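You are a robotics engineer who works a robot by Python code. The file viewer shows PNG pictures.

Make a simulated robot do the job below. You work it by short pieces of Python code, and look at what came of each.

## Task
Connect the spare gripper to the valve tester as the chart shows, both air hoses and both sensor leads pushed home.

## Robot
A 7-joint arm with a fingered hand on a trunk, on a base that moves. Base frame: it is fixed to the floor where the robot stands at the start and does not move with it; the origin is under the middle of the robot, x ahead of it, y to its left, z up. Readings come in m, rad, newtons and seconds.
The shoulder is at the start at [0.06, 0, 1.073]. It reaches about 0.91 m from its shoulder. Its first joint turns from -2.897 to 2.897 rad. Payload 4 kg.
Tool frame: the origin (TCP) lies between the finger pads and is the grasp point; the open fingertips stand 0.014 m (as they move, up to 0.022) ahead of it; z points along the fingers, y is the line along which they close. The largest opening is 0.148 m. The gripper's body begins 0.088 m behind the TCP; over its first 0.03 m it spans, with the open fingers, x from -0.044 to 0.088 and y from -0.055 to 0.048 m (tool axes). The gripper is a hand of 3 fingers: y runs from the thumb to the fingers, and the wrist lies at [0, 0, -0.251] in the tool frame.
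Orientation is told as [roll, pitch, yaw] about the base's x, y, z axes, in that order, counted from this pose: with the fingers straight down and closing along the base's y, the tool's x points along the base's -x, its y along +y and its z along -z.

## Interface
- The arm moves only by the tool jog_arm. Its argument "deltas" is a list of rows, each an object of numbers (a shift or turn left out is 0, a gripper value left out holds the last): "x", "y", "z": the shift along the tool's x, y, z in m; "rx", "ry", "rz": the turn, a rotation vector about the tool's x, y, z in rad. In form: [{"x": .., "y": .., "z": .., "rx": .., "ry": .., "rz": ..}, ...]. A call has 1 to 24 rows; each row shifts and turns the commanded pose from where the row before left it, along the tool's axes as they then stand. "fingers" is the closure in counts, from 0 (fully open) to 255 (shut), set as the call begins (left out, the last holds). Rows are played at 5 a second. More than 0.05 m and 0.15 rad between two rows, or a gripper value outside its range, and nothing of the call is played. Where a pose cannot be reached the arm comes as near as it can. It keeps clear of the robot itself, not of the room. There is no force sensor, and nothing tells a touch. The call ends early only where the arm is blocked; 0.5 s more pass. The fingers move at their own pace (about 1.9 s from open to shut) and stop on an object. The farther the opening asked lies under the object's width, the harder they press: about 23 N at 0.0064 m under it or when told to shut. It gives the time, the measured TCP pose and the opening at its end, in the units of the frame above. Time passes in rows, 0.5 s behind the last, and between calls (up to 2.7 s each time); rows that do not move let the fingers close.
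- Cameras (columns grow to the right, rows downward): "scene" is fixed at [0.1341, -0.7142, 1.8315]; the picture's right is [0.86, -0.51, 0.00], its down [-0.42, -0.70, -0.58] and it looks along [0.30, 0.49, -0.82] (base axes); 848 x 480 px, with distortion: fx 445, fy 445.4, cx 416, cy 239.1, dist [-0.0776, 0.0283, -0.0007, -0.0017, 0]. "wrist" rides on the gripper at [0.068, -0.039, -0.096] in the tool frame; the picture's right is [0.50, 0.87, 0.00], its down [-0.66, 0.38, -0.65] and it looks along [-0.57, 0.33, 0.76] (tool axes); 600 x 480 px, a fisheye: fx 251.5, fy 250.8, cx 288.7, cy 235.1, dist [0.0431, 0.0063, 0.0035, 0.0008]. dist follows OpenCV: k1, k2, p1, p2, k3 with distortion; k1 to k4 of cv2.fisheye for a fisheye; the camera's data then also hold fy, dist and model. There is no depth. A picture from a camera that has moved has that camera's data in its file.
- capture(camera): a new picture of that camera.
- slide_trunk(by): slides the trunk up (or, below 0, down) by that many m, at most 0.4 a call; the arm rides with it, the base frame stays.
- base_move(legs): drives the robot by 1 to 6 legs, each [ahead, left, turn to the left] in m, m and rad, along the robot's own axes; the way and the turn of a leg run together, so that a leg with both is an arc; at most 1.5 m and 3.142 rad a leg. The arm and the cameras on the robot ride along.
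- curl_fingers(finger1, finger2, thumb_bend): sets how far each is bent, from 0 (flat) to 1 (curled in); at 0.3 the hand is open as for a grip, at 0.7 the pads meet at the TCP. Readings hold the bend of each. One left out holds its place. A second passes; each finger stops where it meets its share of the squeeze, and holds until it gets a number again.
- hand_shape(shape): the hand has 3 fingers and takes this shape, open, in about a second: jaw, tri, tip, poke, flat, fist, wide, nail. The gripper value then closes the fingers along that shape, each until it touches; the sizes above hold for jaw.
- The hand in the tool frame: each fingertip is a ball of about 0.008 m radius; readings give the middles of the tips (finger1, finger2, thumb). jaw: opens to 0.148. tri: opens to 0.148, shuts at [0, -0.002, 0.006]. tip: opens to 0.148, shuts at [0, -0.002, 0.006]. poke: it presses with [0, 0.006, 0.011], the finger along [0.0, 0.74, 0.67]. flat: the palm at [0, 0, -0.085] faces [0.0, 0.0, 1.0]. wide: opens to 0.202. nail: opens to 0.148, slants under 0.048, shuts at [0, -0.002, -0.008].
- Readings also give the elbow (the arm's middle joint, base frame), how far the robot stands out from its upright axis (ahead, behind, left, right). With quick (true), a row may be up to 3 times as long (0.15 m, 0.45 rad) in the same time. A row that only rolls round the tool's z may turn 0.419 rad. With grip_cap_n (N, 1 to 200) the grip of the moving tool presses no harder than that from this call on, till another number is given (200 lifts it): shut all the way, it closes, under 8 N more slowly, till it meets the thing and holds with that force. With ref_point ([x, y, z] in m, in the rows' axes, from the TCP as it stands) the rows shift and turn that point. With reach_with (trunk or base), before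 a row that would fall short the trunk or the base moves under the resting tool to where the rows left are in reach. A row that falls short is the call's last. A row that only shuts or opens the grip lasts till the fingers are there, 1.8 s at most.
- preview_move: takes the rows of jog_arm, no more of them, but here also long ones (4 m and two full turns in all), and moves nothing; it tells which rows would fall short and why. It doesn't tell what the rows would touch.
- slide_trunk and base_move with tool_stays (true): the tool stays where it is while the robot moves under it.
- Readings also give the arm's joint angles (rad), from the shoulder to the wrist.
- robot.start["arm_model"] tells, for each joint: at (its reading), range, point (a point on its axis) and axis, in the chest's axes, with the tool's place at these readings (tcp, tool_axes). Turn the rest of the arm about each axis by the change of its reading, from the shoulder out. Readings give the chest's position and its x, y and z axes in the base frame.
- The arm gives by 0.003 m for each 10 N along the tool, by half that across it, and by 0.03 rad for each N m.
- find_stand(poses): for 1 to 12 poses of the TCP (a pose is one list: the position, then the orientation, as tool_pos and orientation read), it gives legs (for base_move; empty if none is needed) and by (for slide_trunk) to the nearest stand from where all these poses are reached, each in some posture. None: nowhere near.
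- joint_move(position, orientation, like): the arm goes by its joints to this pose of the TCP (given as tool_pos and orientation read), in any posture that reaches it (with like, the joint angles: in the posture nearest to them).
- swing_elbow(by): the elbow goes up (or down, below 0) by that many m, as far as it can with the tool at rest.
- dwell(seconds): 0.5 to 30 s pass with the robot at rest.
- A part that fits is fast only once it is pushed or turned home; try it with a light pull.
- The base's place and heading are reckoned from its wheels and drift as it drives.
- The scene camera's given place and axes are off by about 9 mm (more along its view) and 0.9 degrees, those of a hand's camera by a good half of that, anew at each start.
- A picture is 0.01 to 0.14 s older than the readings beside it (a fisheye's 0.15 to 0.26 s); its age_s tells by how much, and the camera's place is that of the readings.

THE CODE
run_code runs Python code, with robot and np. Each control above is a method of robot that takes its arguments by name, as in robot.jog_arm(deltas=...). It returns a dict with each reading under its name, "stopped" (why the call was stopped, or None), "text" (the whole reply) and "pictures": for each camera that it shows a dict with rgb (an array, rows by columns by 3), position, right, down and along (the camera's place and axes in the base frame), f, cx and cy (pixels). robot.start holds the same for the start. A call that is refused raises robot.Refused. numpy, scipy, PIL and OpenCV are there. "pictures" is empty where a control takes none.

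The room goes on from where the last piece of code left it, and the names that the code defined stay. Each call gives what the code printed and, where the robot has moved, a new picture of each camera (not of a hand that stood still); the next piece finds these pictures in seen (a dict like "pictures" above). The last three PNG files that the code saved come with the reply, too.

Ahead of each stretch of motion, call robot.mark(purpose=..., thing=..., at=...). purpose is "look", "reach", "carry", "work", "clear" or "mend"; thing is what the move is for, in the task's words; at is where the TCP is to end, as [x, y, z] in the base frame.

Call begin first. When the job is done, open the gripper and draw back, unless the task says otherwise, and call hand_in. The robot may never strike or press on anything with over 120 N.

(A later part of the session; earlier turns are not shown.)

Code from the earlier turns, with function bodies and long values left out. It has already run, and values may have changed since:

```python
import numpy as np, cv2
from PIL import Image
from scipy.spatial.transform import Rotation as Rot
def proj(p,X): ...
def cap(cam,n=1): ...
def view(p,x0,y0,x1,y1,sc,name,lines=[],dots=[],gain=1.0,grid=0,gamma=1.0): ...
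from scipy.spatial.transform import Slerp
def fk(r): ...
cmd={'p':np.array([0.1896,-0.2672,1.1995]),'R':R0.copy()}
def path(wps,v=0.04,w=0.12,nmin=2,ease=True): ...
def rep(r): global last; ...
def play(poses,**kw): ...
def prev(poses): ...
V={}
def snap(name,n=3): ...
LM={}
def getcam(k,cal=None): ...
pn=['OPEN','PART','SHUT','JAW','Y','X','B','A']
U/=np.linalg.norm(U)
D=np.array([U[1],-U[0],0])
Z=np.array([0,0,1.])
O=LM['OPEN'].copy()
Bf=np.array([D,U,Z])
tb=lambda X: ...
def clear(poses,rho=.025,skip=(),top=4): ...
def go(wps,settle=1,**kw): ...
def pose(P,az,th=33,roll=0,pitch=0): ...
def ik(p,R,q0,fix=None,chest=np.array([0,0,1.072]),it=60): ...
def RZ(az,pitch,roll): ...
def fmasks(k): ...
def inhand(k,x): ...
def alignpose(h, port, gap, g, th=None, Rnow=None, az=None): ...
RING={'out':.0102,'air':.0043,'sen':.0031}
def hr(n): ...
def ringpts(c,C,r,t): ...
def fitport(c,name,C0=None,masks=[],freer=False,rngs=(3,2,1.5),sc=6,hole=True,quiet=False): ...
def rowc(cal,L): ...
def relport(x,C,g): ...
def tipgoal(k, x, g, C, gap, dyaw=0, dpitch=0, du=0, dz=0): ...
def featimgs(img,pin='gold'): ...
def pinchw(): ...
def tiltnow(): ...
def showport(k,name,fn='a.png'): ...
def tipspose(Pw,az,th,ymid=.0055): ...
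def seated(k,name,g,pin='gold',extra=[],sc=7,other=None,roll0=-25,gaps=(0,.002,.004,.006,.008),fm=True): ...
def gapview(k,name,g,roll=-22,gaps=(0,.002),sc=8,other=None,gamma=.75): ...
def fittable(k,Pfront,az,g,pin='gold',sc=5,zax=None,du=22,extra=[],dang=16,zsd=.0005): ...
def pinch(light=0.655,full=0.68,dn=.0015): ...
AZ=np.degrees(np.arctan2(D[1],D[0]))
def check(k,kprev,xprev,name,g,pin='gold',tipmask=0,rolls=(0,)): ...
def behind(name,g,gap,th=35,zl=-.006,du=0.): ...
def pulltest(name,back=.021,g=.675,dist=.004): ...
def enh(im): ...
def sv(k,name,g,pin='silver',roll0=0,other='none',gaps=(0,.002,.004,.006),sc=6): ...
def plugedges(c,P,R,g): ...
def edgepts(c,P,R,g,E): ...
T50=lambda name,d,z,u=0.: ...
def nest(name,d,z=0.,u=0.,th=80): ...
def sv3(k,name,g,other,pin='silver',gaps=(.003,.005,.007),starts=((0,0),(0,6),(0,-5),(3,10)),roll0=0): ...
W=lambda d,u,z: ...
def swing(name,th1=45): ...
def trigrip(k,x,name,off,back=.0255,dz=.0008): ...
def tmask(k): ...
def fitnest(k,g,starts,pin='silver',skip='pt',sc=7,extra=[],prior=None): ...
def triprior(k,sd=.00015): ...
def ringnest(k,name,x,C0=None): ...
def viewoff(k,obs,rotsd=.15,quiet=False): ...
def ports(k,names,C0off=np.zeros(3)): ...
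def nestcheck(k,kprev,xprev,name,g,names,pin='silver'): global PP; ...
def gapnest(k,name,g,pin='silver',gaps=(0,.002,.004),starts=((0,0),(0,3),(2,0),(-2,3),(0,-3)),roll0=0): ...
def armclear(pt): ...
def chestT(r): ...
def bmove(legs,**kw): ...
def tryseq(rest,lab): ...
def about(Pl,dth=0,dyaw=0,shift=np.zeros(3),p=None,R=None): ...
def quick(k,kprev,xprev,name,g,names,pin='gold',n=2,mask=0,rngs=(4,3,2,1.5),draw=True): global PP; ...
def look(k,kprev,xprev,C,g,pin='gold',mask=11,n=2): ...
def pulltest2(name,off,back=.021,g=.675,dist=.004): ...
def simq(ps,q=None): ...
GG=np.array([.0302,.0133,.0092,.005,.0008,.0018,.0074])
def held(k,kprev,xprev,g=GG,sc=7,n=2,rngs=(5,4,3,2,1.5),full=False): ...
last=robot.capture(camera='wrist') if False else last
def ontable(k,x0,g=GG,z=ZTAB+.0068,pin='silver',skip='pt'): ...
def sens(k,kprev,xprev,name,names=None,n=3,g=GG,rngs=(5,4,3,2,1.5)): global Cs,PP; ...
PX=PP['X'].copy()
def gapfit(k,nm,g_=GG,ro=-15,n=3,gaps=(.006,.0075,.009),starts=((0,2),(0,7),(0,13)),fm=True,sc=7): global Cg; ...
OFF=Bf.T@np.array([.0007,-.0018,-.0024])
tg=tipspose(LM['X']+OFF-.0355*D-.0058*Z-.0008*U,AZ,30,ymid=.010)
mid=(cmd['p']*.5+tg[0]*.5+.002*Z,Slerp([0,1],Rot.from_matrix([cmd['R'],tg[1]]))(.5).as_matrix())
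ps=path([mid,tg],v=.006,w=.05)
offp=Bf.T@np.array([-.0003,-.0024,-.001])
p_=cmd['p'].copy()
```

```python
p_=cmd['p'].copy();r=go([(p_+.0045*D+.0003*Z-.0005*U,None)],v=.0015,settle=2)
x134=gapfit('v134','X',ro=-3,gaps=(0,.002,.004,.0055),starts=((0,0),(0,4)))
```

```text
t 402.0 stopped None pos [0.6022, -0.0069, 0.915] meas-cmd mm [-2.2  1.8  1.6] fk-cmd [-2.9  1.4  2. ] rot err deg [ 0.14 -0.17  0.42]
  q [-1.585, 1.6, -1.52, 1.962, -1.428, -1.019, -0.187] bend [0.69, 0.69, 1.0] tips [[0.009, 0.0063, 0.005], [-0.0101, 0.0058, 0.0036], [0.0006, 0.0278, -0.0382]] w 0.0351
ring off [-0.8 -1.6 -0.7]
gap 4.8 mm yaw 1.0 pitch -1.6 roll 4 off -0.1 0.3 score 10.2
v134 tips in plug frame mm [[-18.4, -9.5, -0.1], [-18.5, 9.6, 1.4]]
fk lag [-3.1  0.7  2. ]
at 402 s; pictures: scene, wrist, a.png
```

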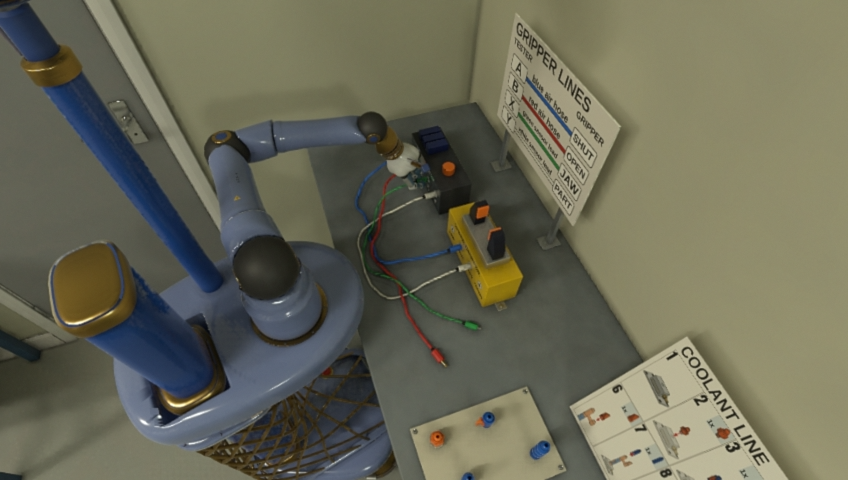

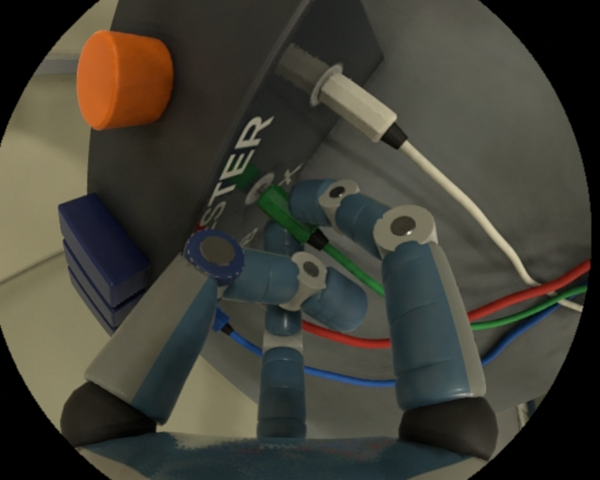

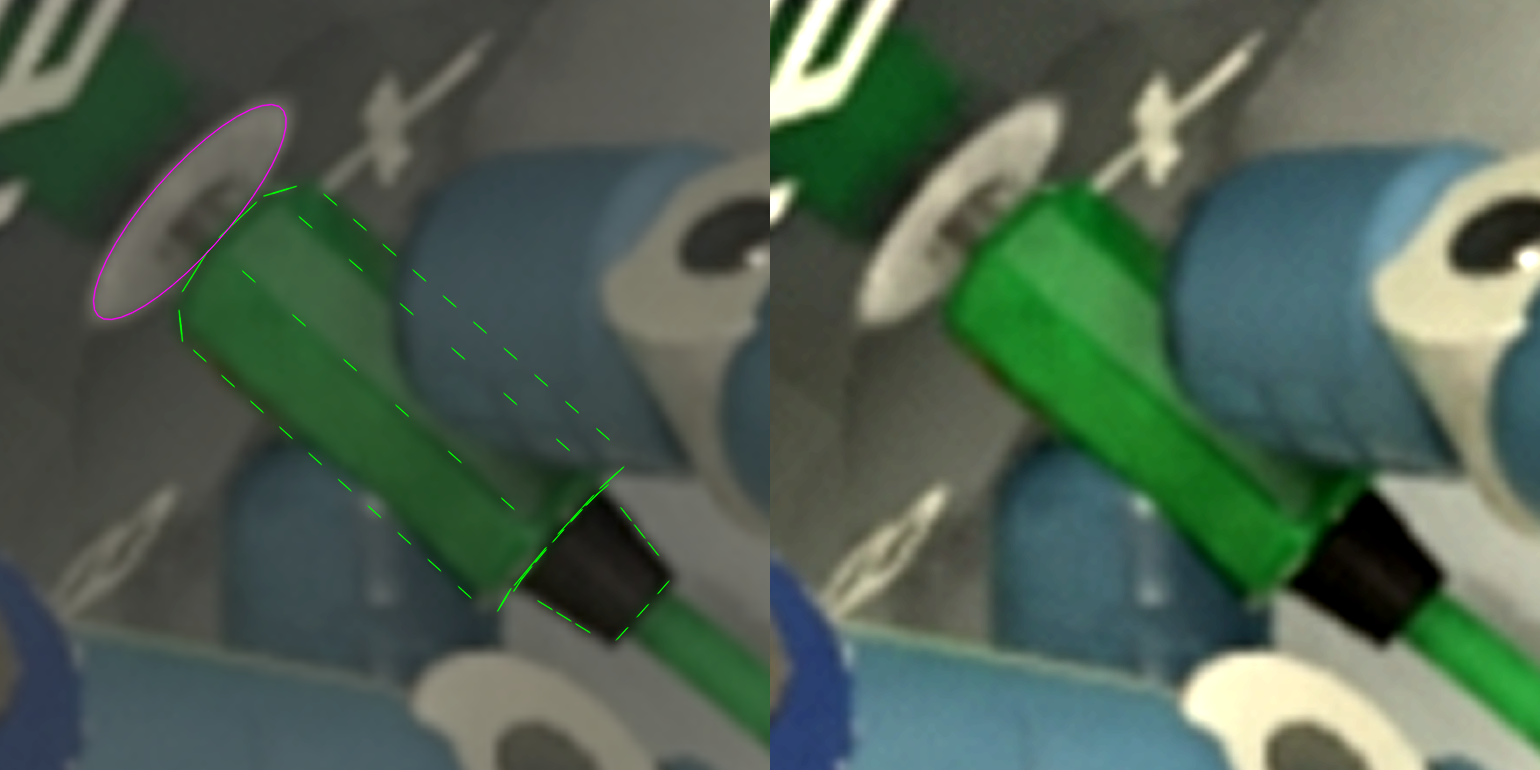

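```python
ims=[]
for k in('v132','v133','v134'):
    c=getcam(k+'.w');p,R=V[k]['tp'];T=p+np.array(V[k]['r']['fingertips'])@R.T;L=[];o=np.array(c['position']);t=np.linspace(0,2*np.pi,50)
    for Tt in T[:2]:
        n_=(Tt-o)/np.linalg.norm(Tt-o);a_=np.cross(n_,Z);a_/=np.linalg.norm(a_);b_=np.cross(n_,a_);L.append(proj(c,Tt+.008*(np.outer(np.cos(t),a_)+np.outer(np.sin(t),b_))))
    ims.append(view(c,240,160,350,270,5.5,None,L,gamma=.7))
Image.fromarray(np.hstack(ims)).save('a.png')
```

```text
at 402 s; pictures: a.png
```

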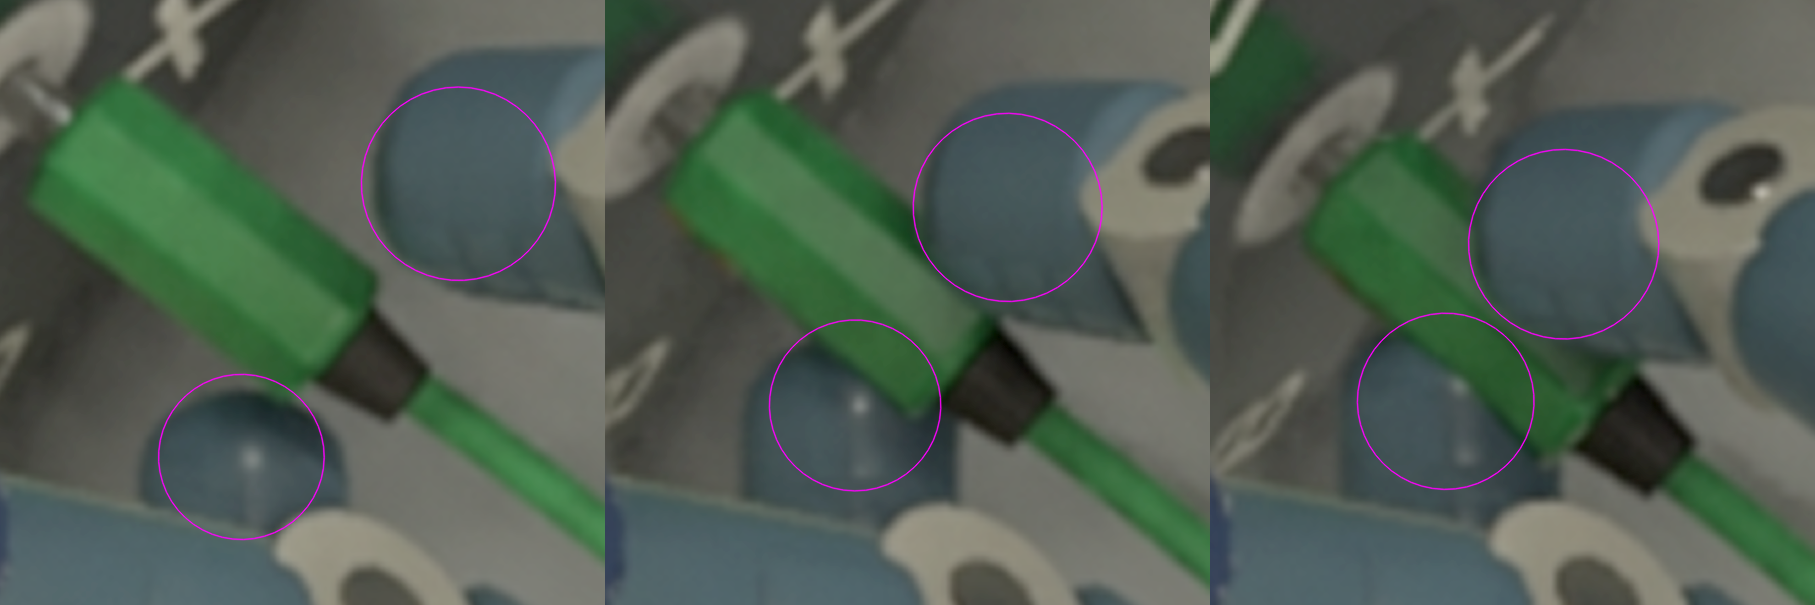

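```python
for k in V:
    if k[1:].isdigit() and (58<=int(k[1:])<=72 or 80<=int(k[1:])<=90):
        r_=V[k]['r'];nm='Y' if int(k[1:])<75 else 'PART';e=Rot.from_matrix(pose([0,0,0],AZ,30)[1].T@V[k]['cR']).as_rotvec(degrees=True)
        print(k,r_['t'],(Bf@(V[k]['cp']-LM[nm])*1e3).round(1),'lag',(Bf@(fk(r_)[0]-V[k]['cp'])*1e3).round(1),e.round(0),r_['bend'],(np.array(r_['fingertips'])*1e3).round(1).tolist())
wps=[swing('X')[0],nest('X',-.042,-.003)];ps=path(wps,v=.012,w=.09);print(len(ps));prev(ps);clear(ps,top=5)
o=simq(ps);print(o[-1][0].round(2),tb(o[-1][1][3]).round(2),tb(o[-1][1][5]).round(2),armclear(o[-1][1]))
```

```text
v58 155.0 [-28.   -0.    7.6] lag [ 0.7 -0.4  0.4] [ 5.  0. -0.] [0.65, 0.66, 1.0] [[12.7, 10.7, 7.0], [-12.4, 9.7, 7.1], [0.1, 28.3, -38.9]]
v59 160.6 [-44.4   0.    3.7] lag [-0.3 -0.3 -0.4] [20.  0. -0.] [0.69, 0.67, 1.0] [[9.6, 3.3, 4.8], [-11.1, 5.1, 7.3], [-0.8, 28.2, -39.5]]
v60 164.7 [-46.1  -0.    4.6] lag [-0.8 -0.2 -0. ] [20. -0. -0.] [0.67, 0.67, 1.0] [[11.9, 7.2, 6.2], [-12.1, 7.1, 5.9], [0.5, 28.1, -38.9]]
v61 167.9 [-37.1   0.    7.6] lag [-0.1 -0.4  0. ] [20. -0. -0.] [0.69, 0.66, 1.0] [[10.2, 3.3, 4.9], [-10.1, 14.1, 5.8], [-0.5, 26.6, -41.8]]
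v62 173.1 [-55.9  -0.   -2. ] lag [-1.4 -0.4 -0.2] [50.  0.  0.] [0.61, 0.61, 0.61] [[21.4, 12.6, 6.2], [-20.6, 12.5, 5.3], [0.0, -23.3, 5.7]]
v63 176.4 [-51.4   0.5  -2. ] lag [-0.9  0.7 -0.9] [50. -0. -0.] [0.68, 0.68, 0.68] [[11.2, 5.5, 5.7], [-10.7, 6.1, 6.0], [0.3, -12.0, 5.8]]
v64 180.0 [-51.9   0.5  -0.2] lag [-1.3  0.4 -0.9] [50. -0.  0.] [0.69, 0.7, 0.68] [[9.0, 2.9, 5.9], [-6.9, 4.1, 5.9], [0.0, -10.9, 6.4]]
v65 181.8 [-45.9  -0.   -6. ] lag [-0.8 -0.2 -0.3] [50. -0. -0.] [0.62, 0.62, 0.62] [[19.5, 11.5, 5.5], [-20.5, 11.1, 5.2], [-0.6, -23.8, 5.6]]
v66 185.3 [-37.6   1.1  -0.2] lag [-0.4 -0.6 -0.4] [50. -0. -0.] [0.67, 0.67, 0.67] [[12.3, 6.0, 4.6], [-11.2, 6.2, 5.9], [-0.8, -14.5, 6.1]]
v67 187.7 [-30.6   1.1  -0.2] lag [-4.1 -1.9  1.4] [50. -0.  0.] [0.66, 0.66, 0.7] [[12.2, 6.5, 8.2], [-11.8, 8.2, 8.3], [0.0, -9.7, 6.9]]
v68 189.2 [-23.6   1.6   0.3] lag [-6.2 -2.2  1.5] [50. -0. -0.] [0.66, 0.66, 0.7] [[12.2, 6.5, 8.2], [-12.1, 9.5, 8.0], [0.4, -8.3, 6.8]]
v69 190.1 [-20.6   1.6   0.3] lag [-6.5 -2.7  1.7] [50. -0.  0.] [0.66, 0.66, 0.7] [[12.2, 7.0, 8.0], [-12.1, 9.5, 8.0], [0.4, -8.3, 6.8]]
v70 191.6 [-29.1   1.6   0.3] lag [ 1.  -1.7  1.1] [50. -0. -0.] [0.66, 0.66, 0.7] [[12.4, 5.3, 8.6], [-12.1, 9.5, 8.0], [-0.6, -10.4, 6.3]]
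v71 195.8 [-59.9  -4.8  53.4] lag [ 0.2 -1.6  1.2] [25.  1.  1.] [0.62, 0.62, 1.0] [[20.3, 10.6, 6.0], [-20.0, 11.7, 4.8], [-0.2, 28.1, -34.8]]
v72 199.6 [-261.6 -496.7  -10.6] lag [-1.2 -0.8 -0. ] [ 0. 45. 79.] [0.62, 0.62, 0.99] [[18.9, 10.8, 5.7], [-20.0, 11.7, 4.8], [0.1, 28.1, -38.5]]
v80 229.1 [-45.9   0.   -2. ] lag [ 0.8 -1.1  0.1] [50.  0. -0.] [0.62, 0.62, 0.61] [[19.1, 11.0, 6.2], [-18.6, 11.0, 6.0], [0.4, -23.7, 5.5]]
v81 233.9 [-32.6  -0.7   1.2] lag [ 0.8 -0.1  0. ] [50.  0. -0.] [0.69, 0.69, 0.74] [[9.8, 1.0, 6.4], [-11.1, 2.3, 5.8], [0.4, -1.6, 1.6]]
v82 236.1 [-41.9  -1.   -5. ] lag [ 1.1  0.4 -1.1] [50. -0. -0.] [0.62, 0.62, 0.61] [[20.3, 11.2, 5.7], [-20.3, 12.2, 6.2], [0.2, -24.4, 5.7]]
v83 240.6 [-38.2   0.3  -5.7] lag [ 0.4 -0.7 -1.3] [50. -0. -0.] [0.68, 0.68, 0.61] [[10.2, 5.0, 6.0], [-10.3, 5.4, 5.4], [-0.3, -23.5, 5.6]]
v84 242.7 [-38.2   0.3  -5.7] lag [ 0.4 -0.5 -1.4] [50. -0. -0.] [0.68, 0.68, 0.69] [[8.6, 6.2, 7.6], [-8.6, 5.9, 6.4], [0.1, -17.1, 8.9]]
v85 244.9 [-39.2   1.2  -4.1] lag [ 0.9 -1.5 -1.2] [52.  5.  3.] [0.68, 0.68, 0.69] [[8.6, 6.2, 7.6], [-8.6, 4.8, 7.3], [0.1, -17.1, 8.9]]
v86 246.8 [-29.2   1.6  -3.2] lag [-2.  -0.7 -0.7] [52.  5.  3.] [0.7, 0.69, 0.69] [[5.9, 5.8, 7.8], [-8.7, 5.3, 5.2], [0.1, -17.1, 8.9]]
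v87 249.9 [-19.7   1.6  -3.8] lag [-4.2 -1.8  0.6] [52.  5.  3.] [0.68, 0.7, 0.67] [[9.5, 5.8, 6.8], [-5.9, 8.3, 5.5], [-0.2, -13.4, 5.7]]
v88 250.8 [-16.7   1.6  -3.8] lag [-5.8 -0.4  1. ] [52.  5.  3.] [0.68, 0.7, 0.67] [[9.5, 5.8, 6.8], [-5.9, 8.3, 5.5], [-0.2, -13.4, 5.7]]
v89 252.3 [-25.6   1.6  -3.8] lag [ 1.7 -1.2 -0.2] [52.  5.  3.] [0.68, 0.69, 0.67] [[9.5, 5.8, 6.8], [-7.1, 7.1, 6.0], [-0.2, -14.4, 6.6]]
v90 255.4 [-64.9  -4.7  53.4] lag [ 0.4 -1.9 -0.5] [25.  2.  2.] [0.62, 0.62, 0.61] [[19.4, 12.5, 6.0], [-19.9, 10.8, 6.0], [-0.6, -25.3, 5.8]]
12
every row is in reach
fingertips at the last pose, as now bent (base frame): [[0.577, -0.008, 0.9], [0.58, 0.01, 0.9], [0.534, 0.011, 0.886]]
clear [('plugY', (0.0023, 'f11', 0)), ('plugB', (0.0072, 'f21', 0)), ('tester', (0.0172, 'th0', 0)), ('table', (0.022, 'f20', 11)), ('button', (0.0387, 'th0', 0))]
[-2.16  2.19 -1.29  2.04 -1.77 -0.36  0.89] [-0.6   0.24  0.1 ] [-0.29  0.36  0.1 ] [('table', np.float64(0.055)), ('plugY', np.float64(0.22))]
at 402 s; pictures: scene, wrist
```

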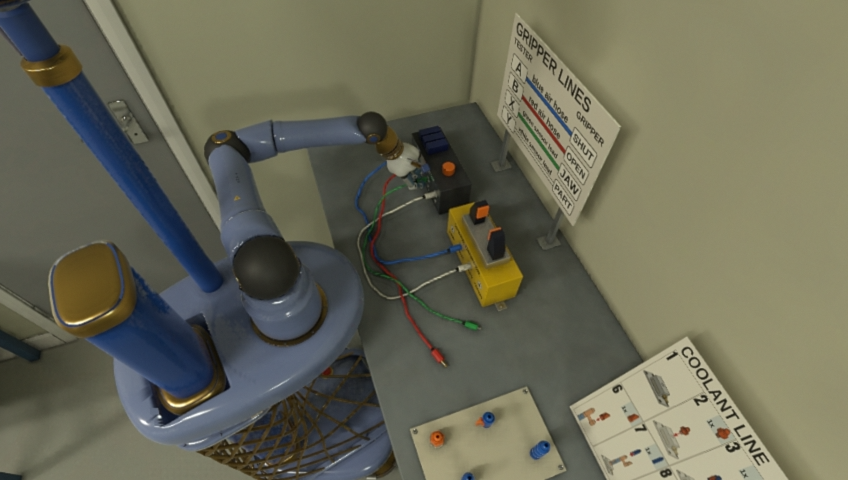

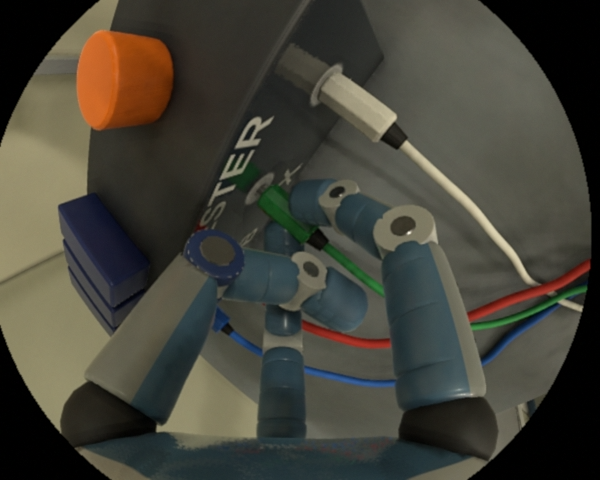

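```python
OFF=Bf.T@np.array([.0007,-.0018,-.002])
rep(robot.curl_fingers(finger1=.63,finger2=.63))
wa=swing('X')[0];wa=(wa[0]+OFF+.001*U,wa[1]);go([wa],v=.008,w=.07,settle=0)
rep(robot.curl_fingers(finger1=.625,finger2=.625,thumb_bend=.615))
tg=nest('X',-.040,-.003);tg=(tg[0]+OFF,tg[1]);ps=path([tg],v=.01,w=.08);pr=prev(ps)
if 'every row' in pr['text']:
    r=play(ps+[ps[-1]]*2);snap('v135',1)
    x135=gapfit('v135b','X',ro=0,gaps=(.003,.005,.007),starts=((0,0),(0,5)),fm=False)
```

```text
t 403.1 stopped None pos [0.6047, -0.0075, 0.9153] meas-cmd mm [0.3 1.2 1.9] fk-cmd [-0.9  0.2  1.1] rot err deg [ 0.08 -0.16  0.42]
  q [-1.583, 1.602, -1.52, 1.96, -1.428, -1.018, -0.187] bend [0.63, 0.63, 1.0] tips [[0.0172, 0.0112, 0.0057], [-0.018, 0.0104, 0.0056], [0.0002, 0.0279, -0.0395]] w 0.0367
t 404.8 stopped None pos [0.5742, 0.002, 0.9263] meas-cmd mm [-1.8  1.4  2.6] fk-cmd [-1.7  1.4  2.7] rot err deg [ 0.09 -0.11 -0.15]
  q [-1.838, 1.721, -1.51, 2.122, -1.347, -0.812, -0.087] bend [0.63, 0.63, 0.99] tips [[0.0181, 0.0108, 0.0065], [-0.018, 0.0104, 0.0056], [-0.0007, 0.028, -0.0384]] w 0.0363
t 406.0 stopped None pos [0.5741, 0.002, 0.9263] meas-cmd mm [-1.9  1.4  2.6] fk-cmd [-2.1  1.4  2.6] rot err deg [ 0.09 -0.11 -0.15]
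  q [-1.838, 1.721, -1.51, 2.122, -1.347, -0.813, -0.087] bend [0.62, 0.62, 0.62] tips [[0.0203, 0.0114, 0.0056], [-0.0202, 0.0109, 0.0058], [-0.0002, -0.0123, -0.0024]] w 0.0166
would fall short: row 7 (row 7: the arm would meet the robot's body; short by 0.003 m and 0.07 rad; another posture of the arm reaches the last pose; with reach_with the robot looks for a place from which the rows are in reach)
fingertips at the last pose, as now bent (base frame): [[0.577, -0.021, 0.893], [0.586, 0.018, 0.893], [0.578, 0.0, 0.917]]
at 406 s; pictures: scene, wrist
```

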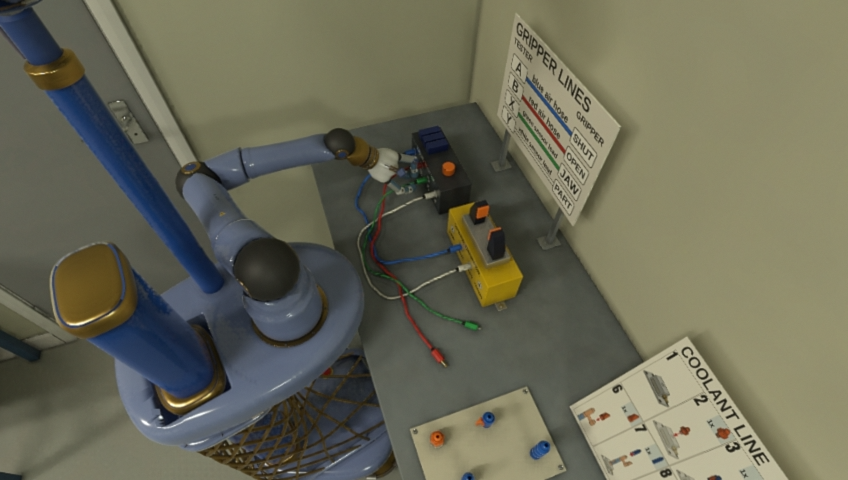

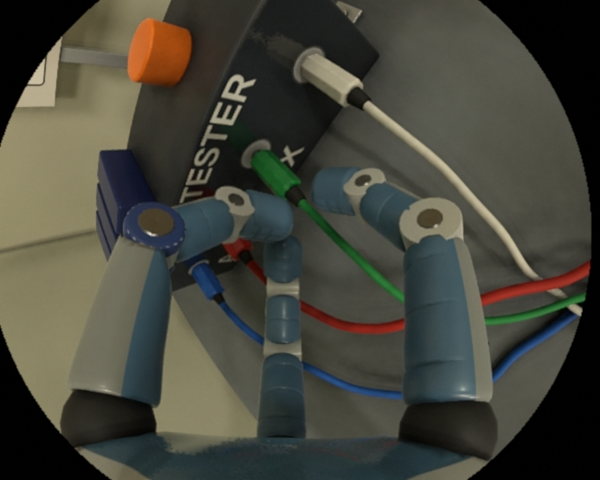

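```python
print(tb([.06,0,1.073]).round(3),tb([.135,-.234,1.153]).round(3),last['elbow'],tb(last['elbow']).round(3))
fin=nest('X',-.012,-.003);fin=(fin[0]+OFF,fin[1])
for w_ in(.06,.04):
    ps=path([tg,fin],v=.01,w=w_);print(len(ps),end=' ');prev(ps)
for th in(72,75):
    a_=nest('X',-.040,-.003,th=th);b_=nest('X',-.012,-.003,th=th);ps=path([(a_[0]+OFF,a_[1]),(b_[0]+OFF,b_[1])],v=.01,w=.05);print(th,len(ps),end=' ');prev(ps)
ch=np.array(last['chest position'])
for q3 in(-1.9,-1.7,-1.5,-1.3,-1.1):
    q0=np.array([-2.16,2.1,q3,2.04,-1.77,-.36,.89]);q,pt=ik(*tg,q0,fix=2,chest=ch)
    if q is not None: print(q.round(2),tb(pt[3]).round(3),tb(pt[5]).round(3))
for k in('v66','v69','v88'): print(k,V[k]['r']['joint angles'],tb(V[k]['r']['elbow']).round(3),V[k]['r']['chest position'])
```

```text
[-0.551  0.243  0.22 ] [-0.426  0.031  0.3  ] [0.0801, 0.0969, 1.1005] [-0.553  0.342  0.248]
15 would fall short: row 8 (row 8: the arm would meet the robot's body; short by 0.001 m and 0.052 rad; another posture of the arm reaches the last pose; with reach_with the robot looks for a place from which the rows are in reach)
fingertips at the last pose, as now bent (base frame): [[0.604, -0.027, 0.893], [0.613, 0.012, 0.893], [0.605, -0.007, 0.917]]
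21 every row is in reach
fingertips at the last pose, as now bent (base frame): [[0.605, -0.027, 0.893], [0.613, 0.012, 0.893], [0.605, -0.007, 0.917]]
72 15 every row is in reach
fingertips at the last pose, as now bent (base frame): [[0.603, -0.027, 0.893], [0.612, 0.012, 0.894], [0.607, -0.007, 0.918]]
75 16 every row is in reach
fingertips at the last pose, as now bent (base frame): [[0.603, -0.027, 0.893], [0.612, 0.012, 0.893], [0.606, -0.007, 0.917]]
[-2.12  3.   -1.9   2.04 -1.28 -1.2   0.93] [-0.443  0.097 -0.032] [-0.292  0.356  0.095]
[-2.25  2.9  -1.7   2.04 -1.33 -1.09  0.9 ] [-0.472  0.113 -0.025] [-0.292  0.356  0.095]
[-2.27  2.62 -1.5   2.04 -1.46 -0.81  0.83] [-0.536  0.16   0.006] [-0.292  0.356  0.095]
[-2.16  2.21 -1.3   2.04 -1.73 -0.37  0.85] [-0.596  0.24   0.093] [-0.292  0.356  0.095]
[-2.    1.82 -1.1   2.04 -0.68  0.12 -0.43] [-0.596  0.307  0.2  ] [-0.292  0.356  0.095]
v66 [-1.049, 1.44, -1.044, 2.429, 0.321, -1.157, -1.974] [-0.425  0.557  0.245] [-0.0005, 0.0012, 1.0735]
v69 [-1.031, 1.438, -1.059, 2.395, 0.304, -1.134, -1.977] [-0.415  0.552  0.247] [-0.0018, 0.0002, 1.0738]
v88 [0.248, 0.976, -0.506, 2.246, -0.264, -1.543, -2.744] [-0.255  0.217  0.381] [-0.0026, 0.0006, 1.0745]
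at 406 s; pictures: scene, wrist
```

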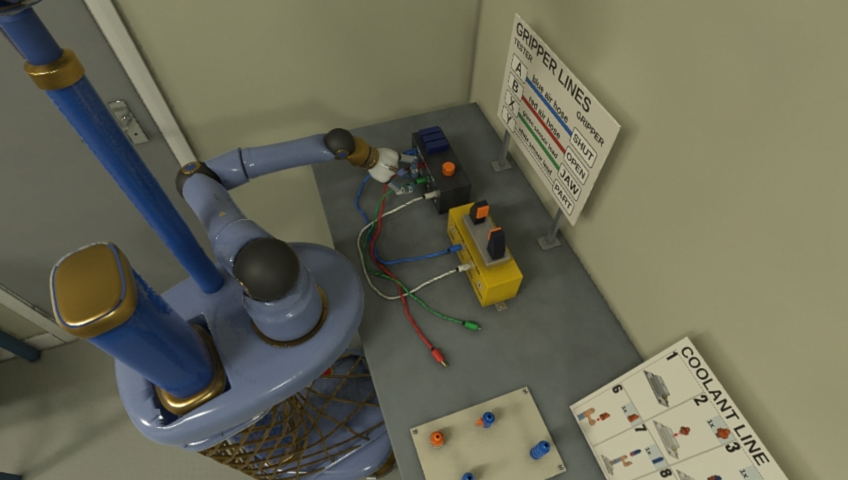

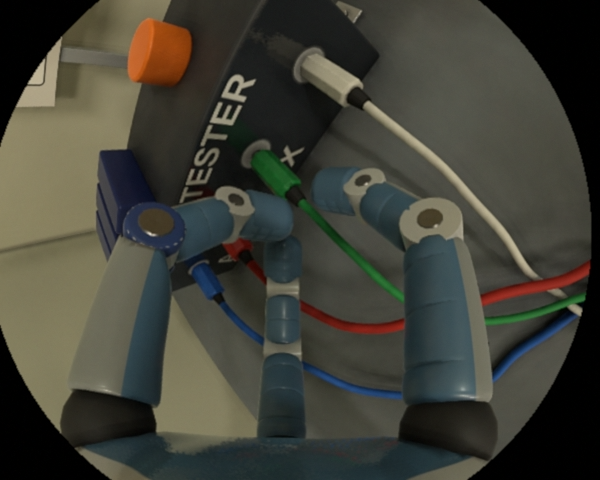

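```python
TP=73
tg=nest('X',-.040,-.003,th=TP);tg=(tg[0]+OFF,tg[1]);ps=path([tg],v=.01,w=.055);pr=prev(ps);clear(ps)
if 'every row' in pr['text']:
    r=play(ps+[ps[-1]]*2)
    x135=gapfit('v135','X',ro=0,gaps=(.003,.005,.007),starts=((0,0),(0,5)),fm=False)
    p,R=V['v135']['tp'];T=p+np.array(last['fingertips'])@R.T;print('tips vs plug',((T-x135[:3])@RZ(x135[3],x135[4],0)*1e3).round(1).tolist())
```

```text
would fall short: row 9 (row 9: the arm would meet the robot's body; short by 0.002 m and 0.052 rad; another posture of the arm reaches the last pose; with reach_with the robot looks for a place from which the rows are in reach)
fingertips at the last pose, as now bent (base frame): [[0.576, -0.02, 0.893], [0.584, 0.019, 0.893], [0.579, -0.001, 0.918]]
clear [('plugY', (0.0156, 'f12', 8)), ('plugB', (0.0182, 'f22', 8)), ('table', (0.0247, 'f11', 10)), ('tester', (0.0344, 'f22', 10))]
at 406 s; pictures: scene, wrist
```

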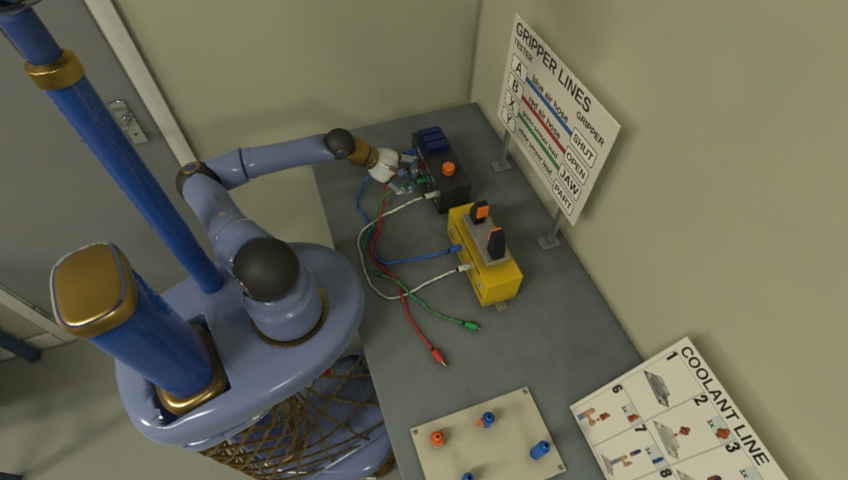

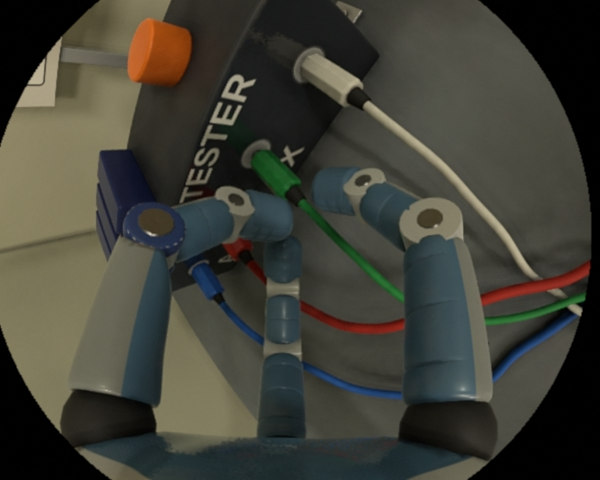

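```python
robot.mark(purpose='reach',thing='green sensor lead plug in port X',at=list(map(float,nest('X',-.03,-.003)[0])))
r=bmove([[-.075,.234,0]],tool_stays=True);print(r['text'][:600])
rep(robot.dwell(seconds=.5));snap('v135',3)
c=getcam('v135.w');view(c,150,20,420,300,3.5,'a.png',[ringpts(c,LM[n],.0102,np.linspace(0,2*np.pi,40))[0] for n in('X','Y')],gamma=.8)
```

```text
t 411.3 stopped None pos [0.5758, -0.0015, 0.9257] meas-cmd mm [-0.2 -2.1  2. ] fk-cmd [-0.1 -2.6  0.9] rot err deg [ 0.15 -0.13 -0.09]
  q [-1.229, 1.84, -1.545, 2.258, -0.766, -1.175, -0.866] bend [0.62, 0.62, 0.61] tips [[0.0203, 0.0114, 0.0056], [-0.0202, 0.0109, 0.0058], [-0.0002, -0.0239, 0.0054]] w 0.0259
[0.0041, -0.0023, 0.002] [0.0001, -0.0016, 1.1516] [[1.0, -0.0008, 0.0001], [0.0008, 1.0, -0.0006], [-0.0001, 0.0006, 1.0]] None
t: 411.3
tool_pos: [0.5758, -0.0015, 0.9257]
orientation: [-0.787, -0.003, 1.347]
gripper_width: 0.0259
shape: fingers
bend: [0.62, 0.62, 0.61]
fingertips: [[0.0203, 0.0114, 0.0056], [-0.0202, 0.0109, 0.0058], [-0.0002, -0.0239, 0.0054]]
joint angles: [-1.229, 1.84, -1.545, 2.258, -0.766, -1.175, -0.866]
elbow: [0.2019, 0.2926, 1.0591]
trunk travel left (down, up): [-0.588, 0.002]
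robot x, y, heading: [0.0041, -0.0023, 0.002]
stands out: [0.608, 0.288, 0.369, 0.261]
chest position: [0.0001, -0.0016, 1.1516]
chest axes: [[1.0, -0.0008, 0.0001], [0.0008, 1.0, -0.0006], [-0.0001, 0.0006, 1.0]]
t 411.8 stopped None pos [0.5759, -0.002, 0.9256] meas-cmd mm [-0.1 -2.6  1.9] fk-cmd [ 0.6 -2.2  2.1] rot err deg [ 0.15 -0.13 -0.09]
  q [-1.229, 1.84, -1.545, 2.258, -0.766, -1.175, -0.866] bend [0.62, 0.62, 0.61] tips [[0.0203, 0.0114, 0.0056], [-0.0202, 0.0109, 0.0058], [-0.0002, -0.0239, 0.0054]] w 0.0259
at 412 s; pictures: scene, wrist, a.png
```

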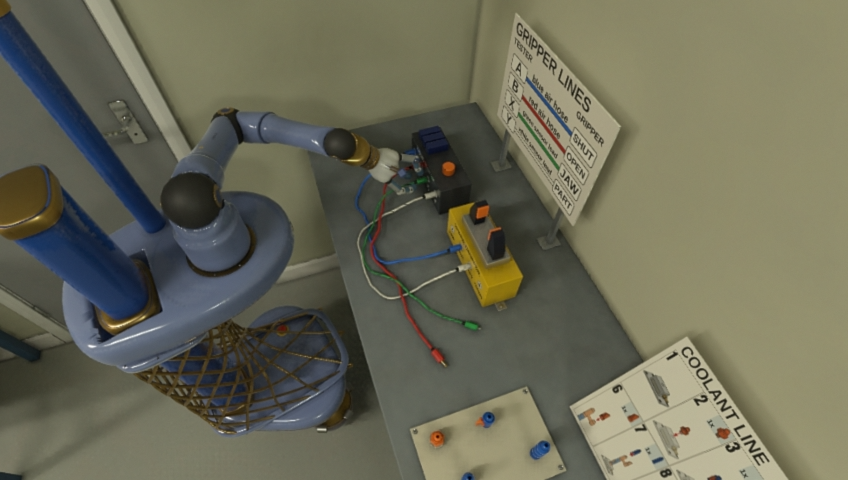

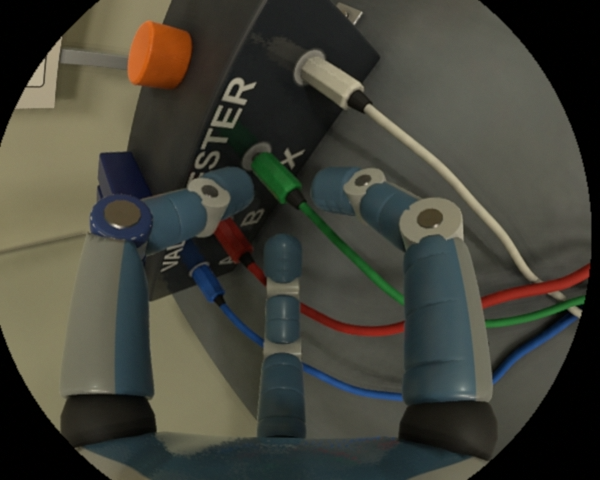

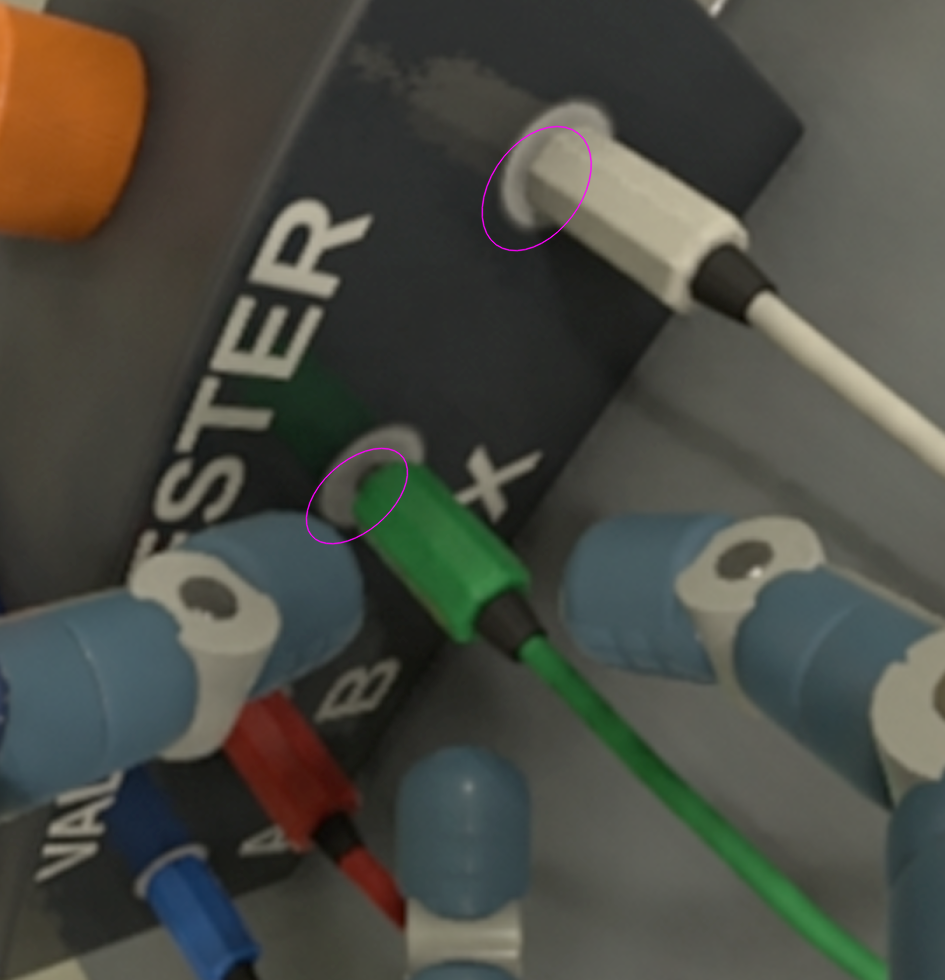

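```python
c=getcam('v135.w');RING['out']=.0102;obs={};ims=[];off0=Bf.T@np.array([0,-.0045,-.001])
for nm in('X','Y'):
    C0=LM[nm]+off0;mk=[(*proj(c,C0-s_*D),r_) for s_,r_ in((.003,12),(.006,13),(.01,15),(.014,16))]
    C_,uv=fitport(c,nm,C0=C0,freer=True,hole=False,rngs=(4,3,2,1.2),sc=12,masks=mk);obs[nm]=uv;ims.append(fitport.im)
PPn=viewoff('v135',obs);Image.fromarray(np.hstack(ims)).save('a.png')
print(last['chest position'],V['v135']['tp'][0]-cmd['p'])
```

```text
X px 256.37 156.22 C-LM (d,u,z) mm [ 0.02 -4.29 -0.86] r [10.26  3.2 ] n [23]
Y px 309.53 67.58 C-LM (d,u,z) mm [-0.04 -4.48 -1.03] r [10.22  3.2 ] n [23]
off {'X': [-0.3, -4.5, -0.5], 'Y': [-0.4, -4.5, -0.6]} rot [ 0.06 -0.01 -0.07] res px [ 0.05  0.03 -0.04 -0.02]
[0.0008, -0.0013, 1.1529] [ 0.0004 -0.0023  0.0021]
at 412 s; pictures: a.png
```

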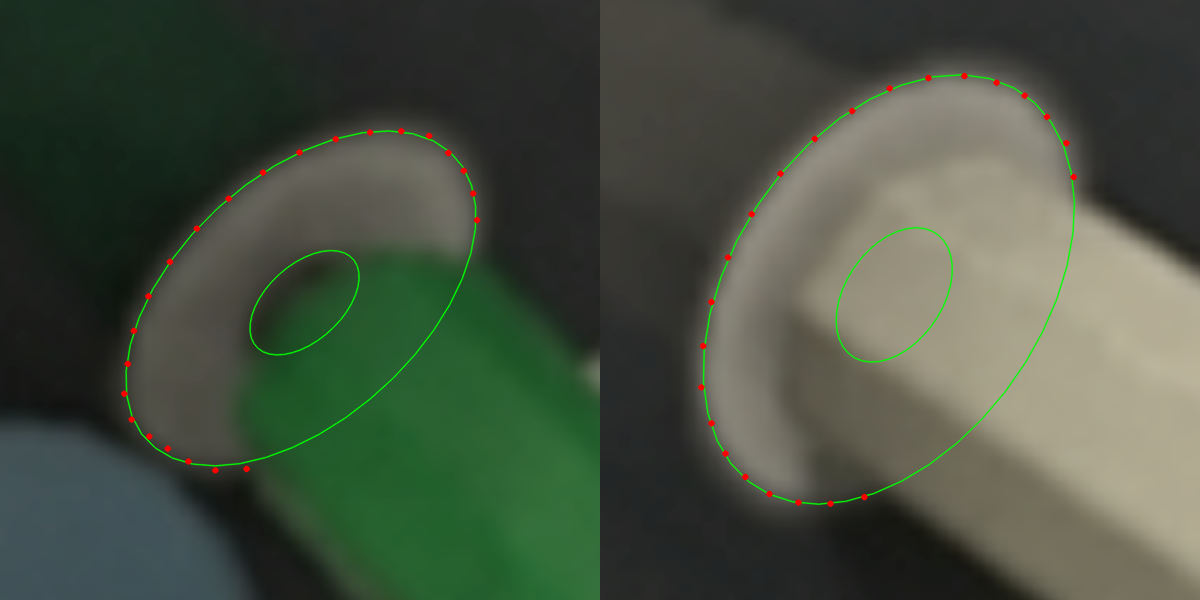

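```python
DR=Bf.T@np.array([0,-.0043,0]);LM0={k:v.copy() for k,v in LM.items()};O0=O.copy()
for k in LM: LM[k]=LM0[k]+DR
O=O0+DR;print(tb(LM['X']).round(4))
OFF=Bf.T@np.array([0,.001,-.0015]);TP=78
tg=nest('X',-.040,-.003,th=TP);tg=(tg[0]+OFF,tg[1]);fin=nest('X',-.012,-.003,th=TP)
prev(path([tg,fin],v=.01,w=.07));ps=path([tg],v=.01,w=.07);pr=prev(ps);clear(ps)
if 'every row' in pr['text']:
    r=play(ps+[ps[-1]]*2);offp=Bf.T@np.array([-.0005,0,-.001])
    x136=gapfit('v136','X',ro=0,gaps=(.003,.005,.007),starts=((0,0),(0,5)),fm=False)
    p,R=V['v136']['tp'];T=p+np.array(last['fingertips'])@R.T;print('tips vs plug',((T-x136[:3])@RZ(x136[3],x136[4],0)*1e3).round(1).tolist())
```

```text
[0.0001 0.3579 0.0549]
every row is in reach
fingertips at the last pose, as now bent (base frame): [[0.604, -0.032, 0.896], [0.613, 0.007, 0.896], [0.615, -0.014, 0.93]]
every row is in reach
fingertips at the last pose, as now bent (base frame): [[0.576, -0.025, 0.894], [0.585, 0.014, 0.894], [0.588, -0.007, 0.928]]
clear [('plugB', (0.0158, 'f22', 7)), ('plugY', (0.0179, 'f12', 10)), ('table', (0.0225, 'f20', 10)), ('tester', (0.034, 'f12', 10))]
t 414.4 stopped None pos [0.5764, -0.0062, 0.9066] meas-cmd mm [-0.8 -3.9  2.3] fk-cmd [-0.9 -2.7  2.8] rot err deg [ 0.15 -0.13 -0.55]
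  q [-1.501, 2.056, -1.105, 2.283, 0.326, -0.698, -1.307] bend [0.62, 0.62, 0.61] tips [[0.0203, 0.0114, 0.0056], [-0.0199, 0.0096, 0.0054], [-0.0002, -0.0239, 0.0054]] w 0.0259
ring off [-0.6 -0.2 -1.5]
gap 5.8 mm yaw 1.7 pitch -2.3 roll -10 off -0.1 0.1 score 6.3
v136 tips in plug frame mm [[-36.8, -20.8, -13.3], [-35.2, 19.4, -11.4]]
fk lag [-0.2 -2.9  2.8]
tips vs plug [[-36.8, -20.8, -13.3], [-35.2, 19.4, -11.4], [-30.3, -0.7, 21.6]]
at 414 s; pictures: scene, wrist, a.png
```

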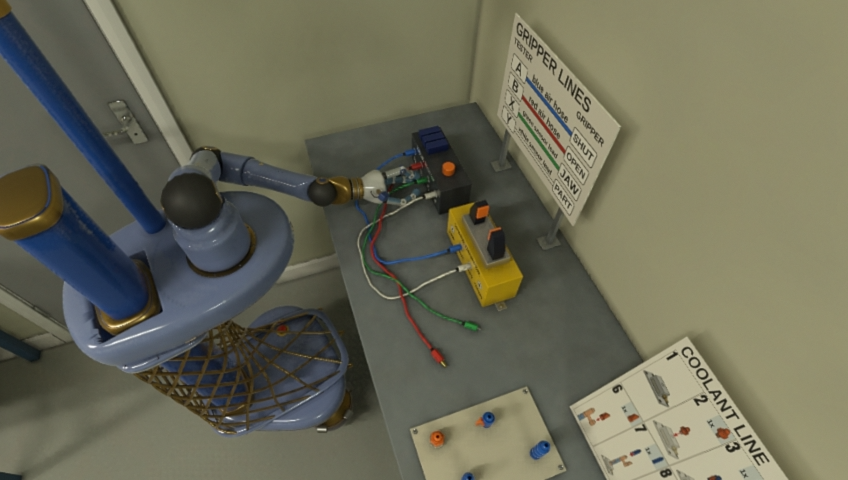

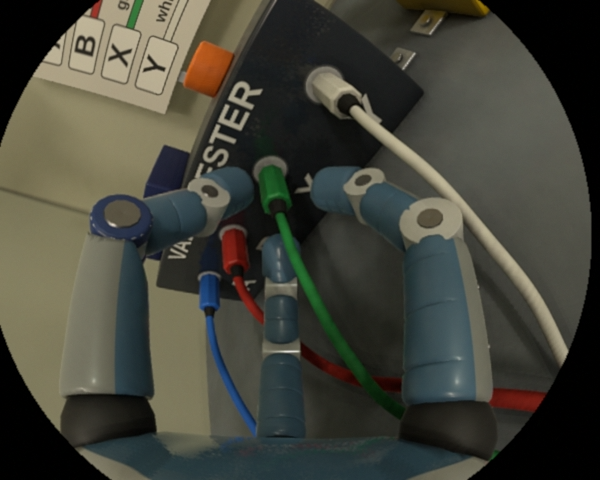

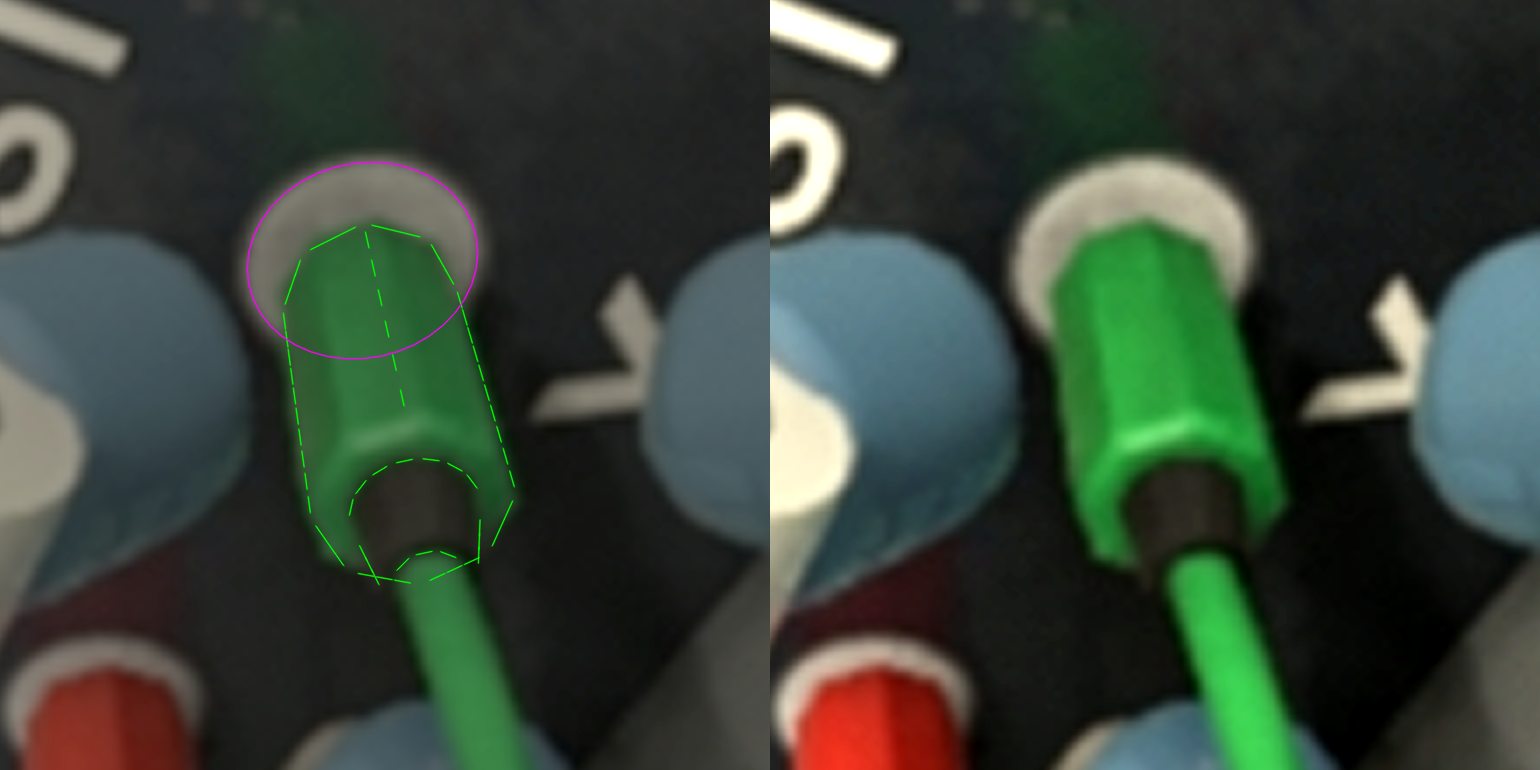

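```python
cmd['p']=cmd['p']+Bf.T@np.array([0,-.0025,.002])
robot.mark(purpose='work',thing='green sensor lead plug into port X',at=list(map(float,cmd['p']+.022*D)))
go([(cmd['p']+.0105*D+.0014*U-.0019*Z,None)],v=.004,settle=1)
rep(robot.curl_fingers(finger1=.685,finger2=.685,thumb_bend=.66));rep(robot.dwell(seconds=.5))
x137=gapfit('v137','X',ro=-10,gaps=(.004,.006),starts=((0,0),(0,4),(0,-4)),fm=False)
def circ(r=None):
    T=np.array((r or last)['fingertips'])[:,:2]*1e3;A=2*(T[1:]-T[0]);b=(T[1:]**2).sum(1)-(T[0]**2).sum();c_=np.linalg.solve(A,b);print('tips circle centre',c_.round(1),'r',np.linalg.norm(T[0]-c_).round(1))
circ()
p,R=V['v137']['tp'];T=p+np.array(last['fingertips'])@R.T;print('tips vs ring',((T-Cg)@Bf.T*1e3).round(1).tolist())
```

```text
t 415.8 stopped None pos [0.587, -0.0055, 0.9052] meas-cmd mm [-0.2  0.1  0.8] fk-cmd [-0.2  0.1  0.5] rot err deg [ 0.06  0.24 -0.09]
  q [-1.408, 1.953, -1.087, 2.25, 0.398, -0.744, -1.492] bend [0.62, 0.62, 0.61] tips [[0.0203, 0.0114, 0.0056], [-0.0205, 0.0122, 0.0057], [-0.0002, -0.0239, 0.0054]] w 0.0259
t 417.0 stopped None pos [0.5889, -0.0071, 0.9043] meas-cmd mm [ 1.7 -1.5 -0.1] fk-cmd [ 0.8 -0.4  0.7] rot err deg [ 0.    0.02 -0.38]
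  q [-1.407, 1.955, -1.089, 2.246, 0.4, -0.738, -1.491] bend [0.68, 0.68, 0.66] tips [[0.0113, 0.0058, 0.0059], [-0.0112, 0.006, 0.0059], [0.0008, -0.0159, 0.0056]] w 0.0089
t 417.7 stopped None pos [0.5891, -0.007, 0.9044] meas-cmd mm [ 1.9 -1.4 -0. ] fk-cmd [1.3 0.4 0.3] rot err deg [ 0.    0.02 -0.26]
  q [-1.407, 1.955, -1.089, 2.244, 0.401, -0.738, -1.491] bend [0.68, 0.68, 0.66] tips [[0.0114, 0.0039, 0.0067], [-0.01, 0.0062, 0.0061], [0.0008, -0.0159, 0.0056]] w 0.0089
ring off [-1.   0.2 -1.9]
gap 4.8 mm yaw 0.3 pitch 0.2 roll 2 off 0.4 0.0 score 8.6
v137 tips in plug frame mm [[-23.1, -11.7, -6.3], [-24.0, 9.7, -8.4]]
fk lag [1.2 0.7 0.3]
tips circle centre [-0.1 -2.7] r 13.3
tips vs ring [[-27.8, -11.5, -6.3], [-28.8, 9.9, -8.4], [-24.8, -1.0, 13.3]]
at 418 s; pictures: scene, wrist, a.png
```

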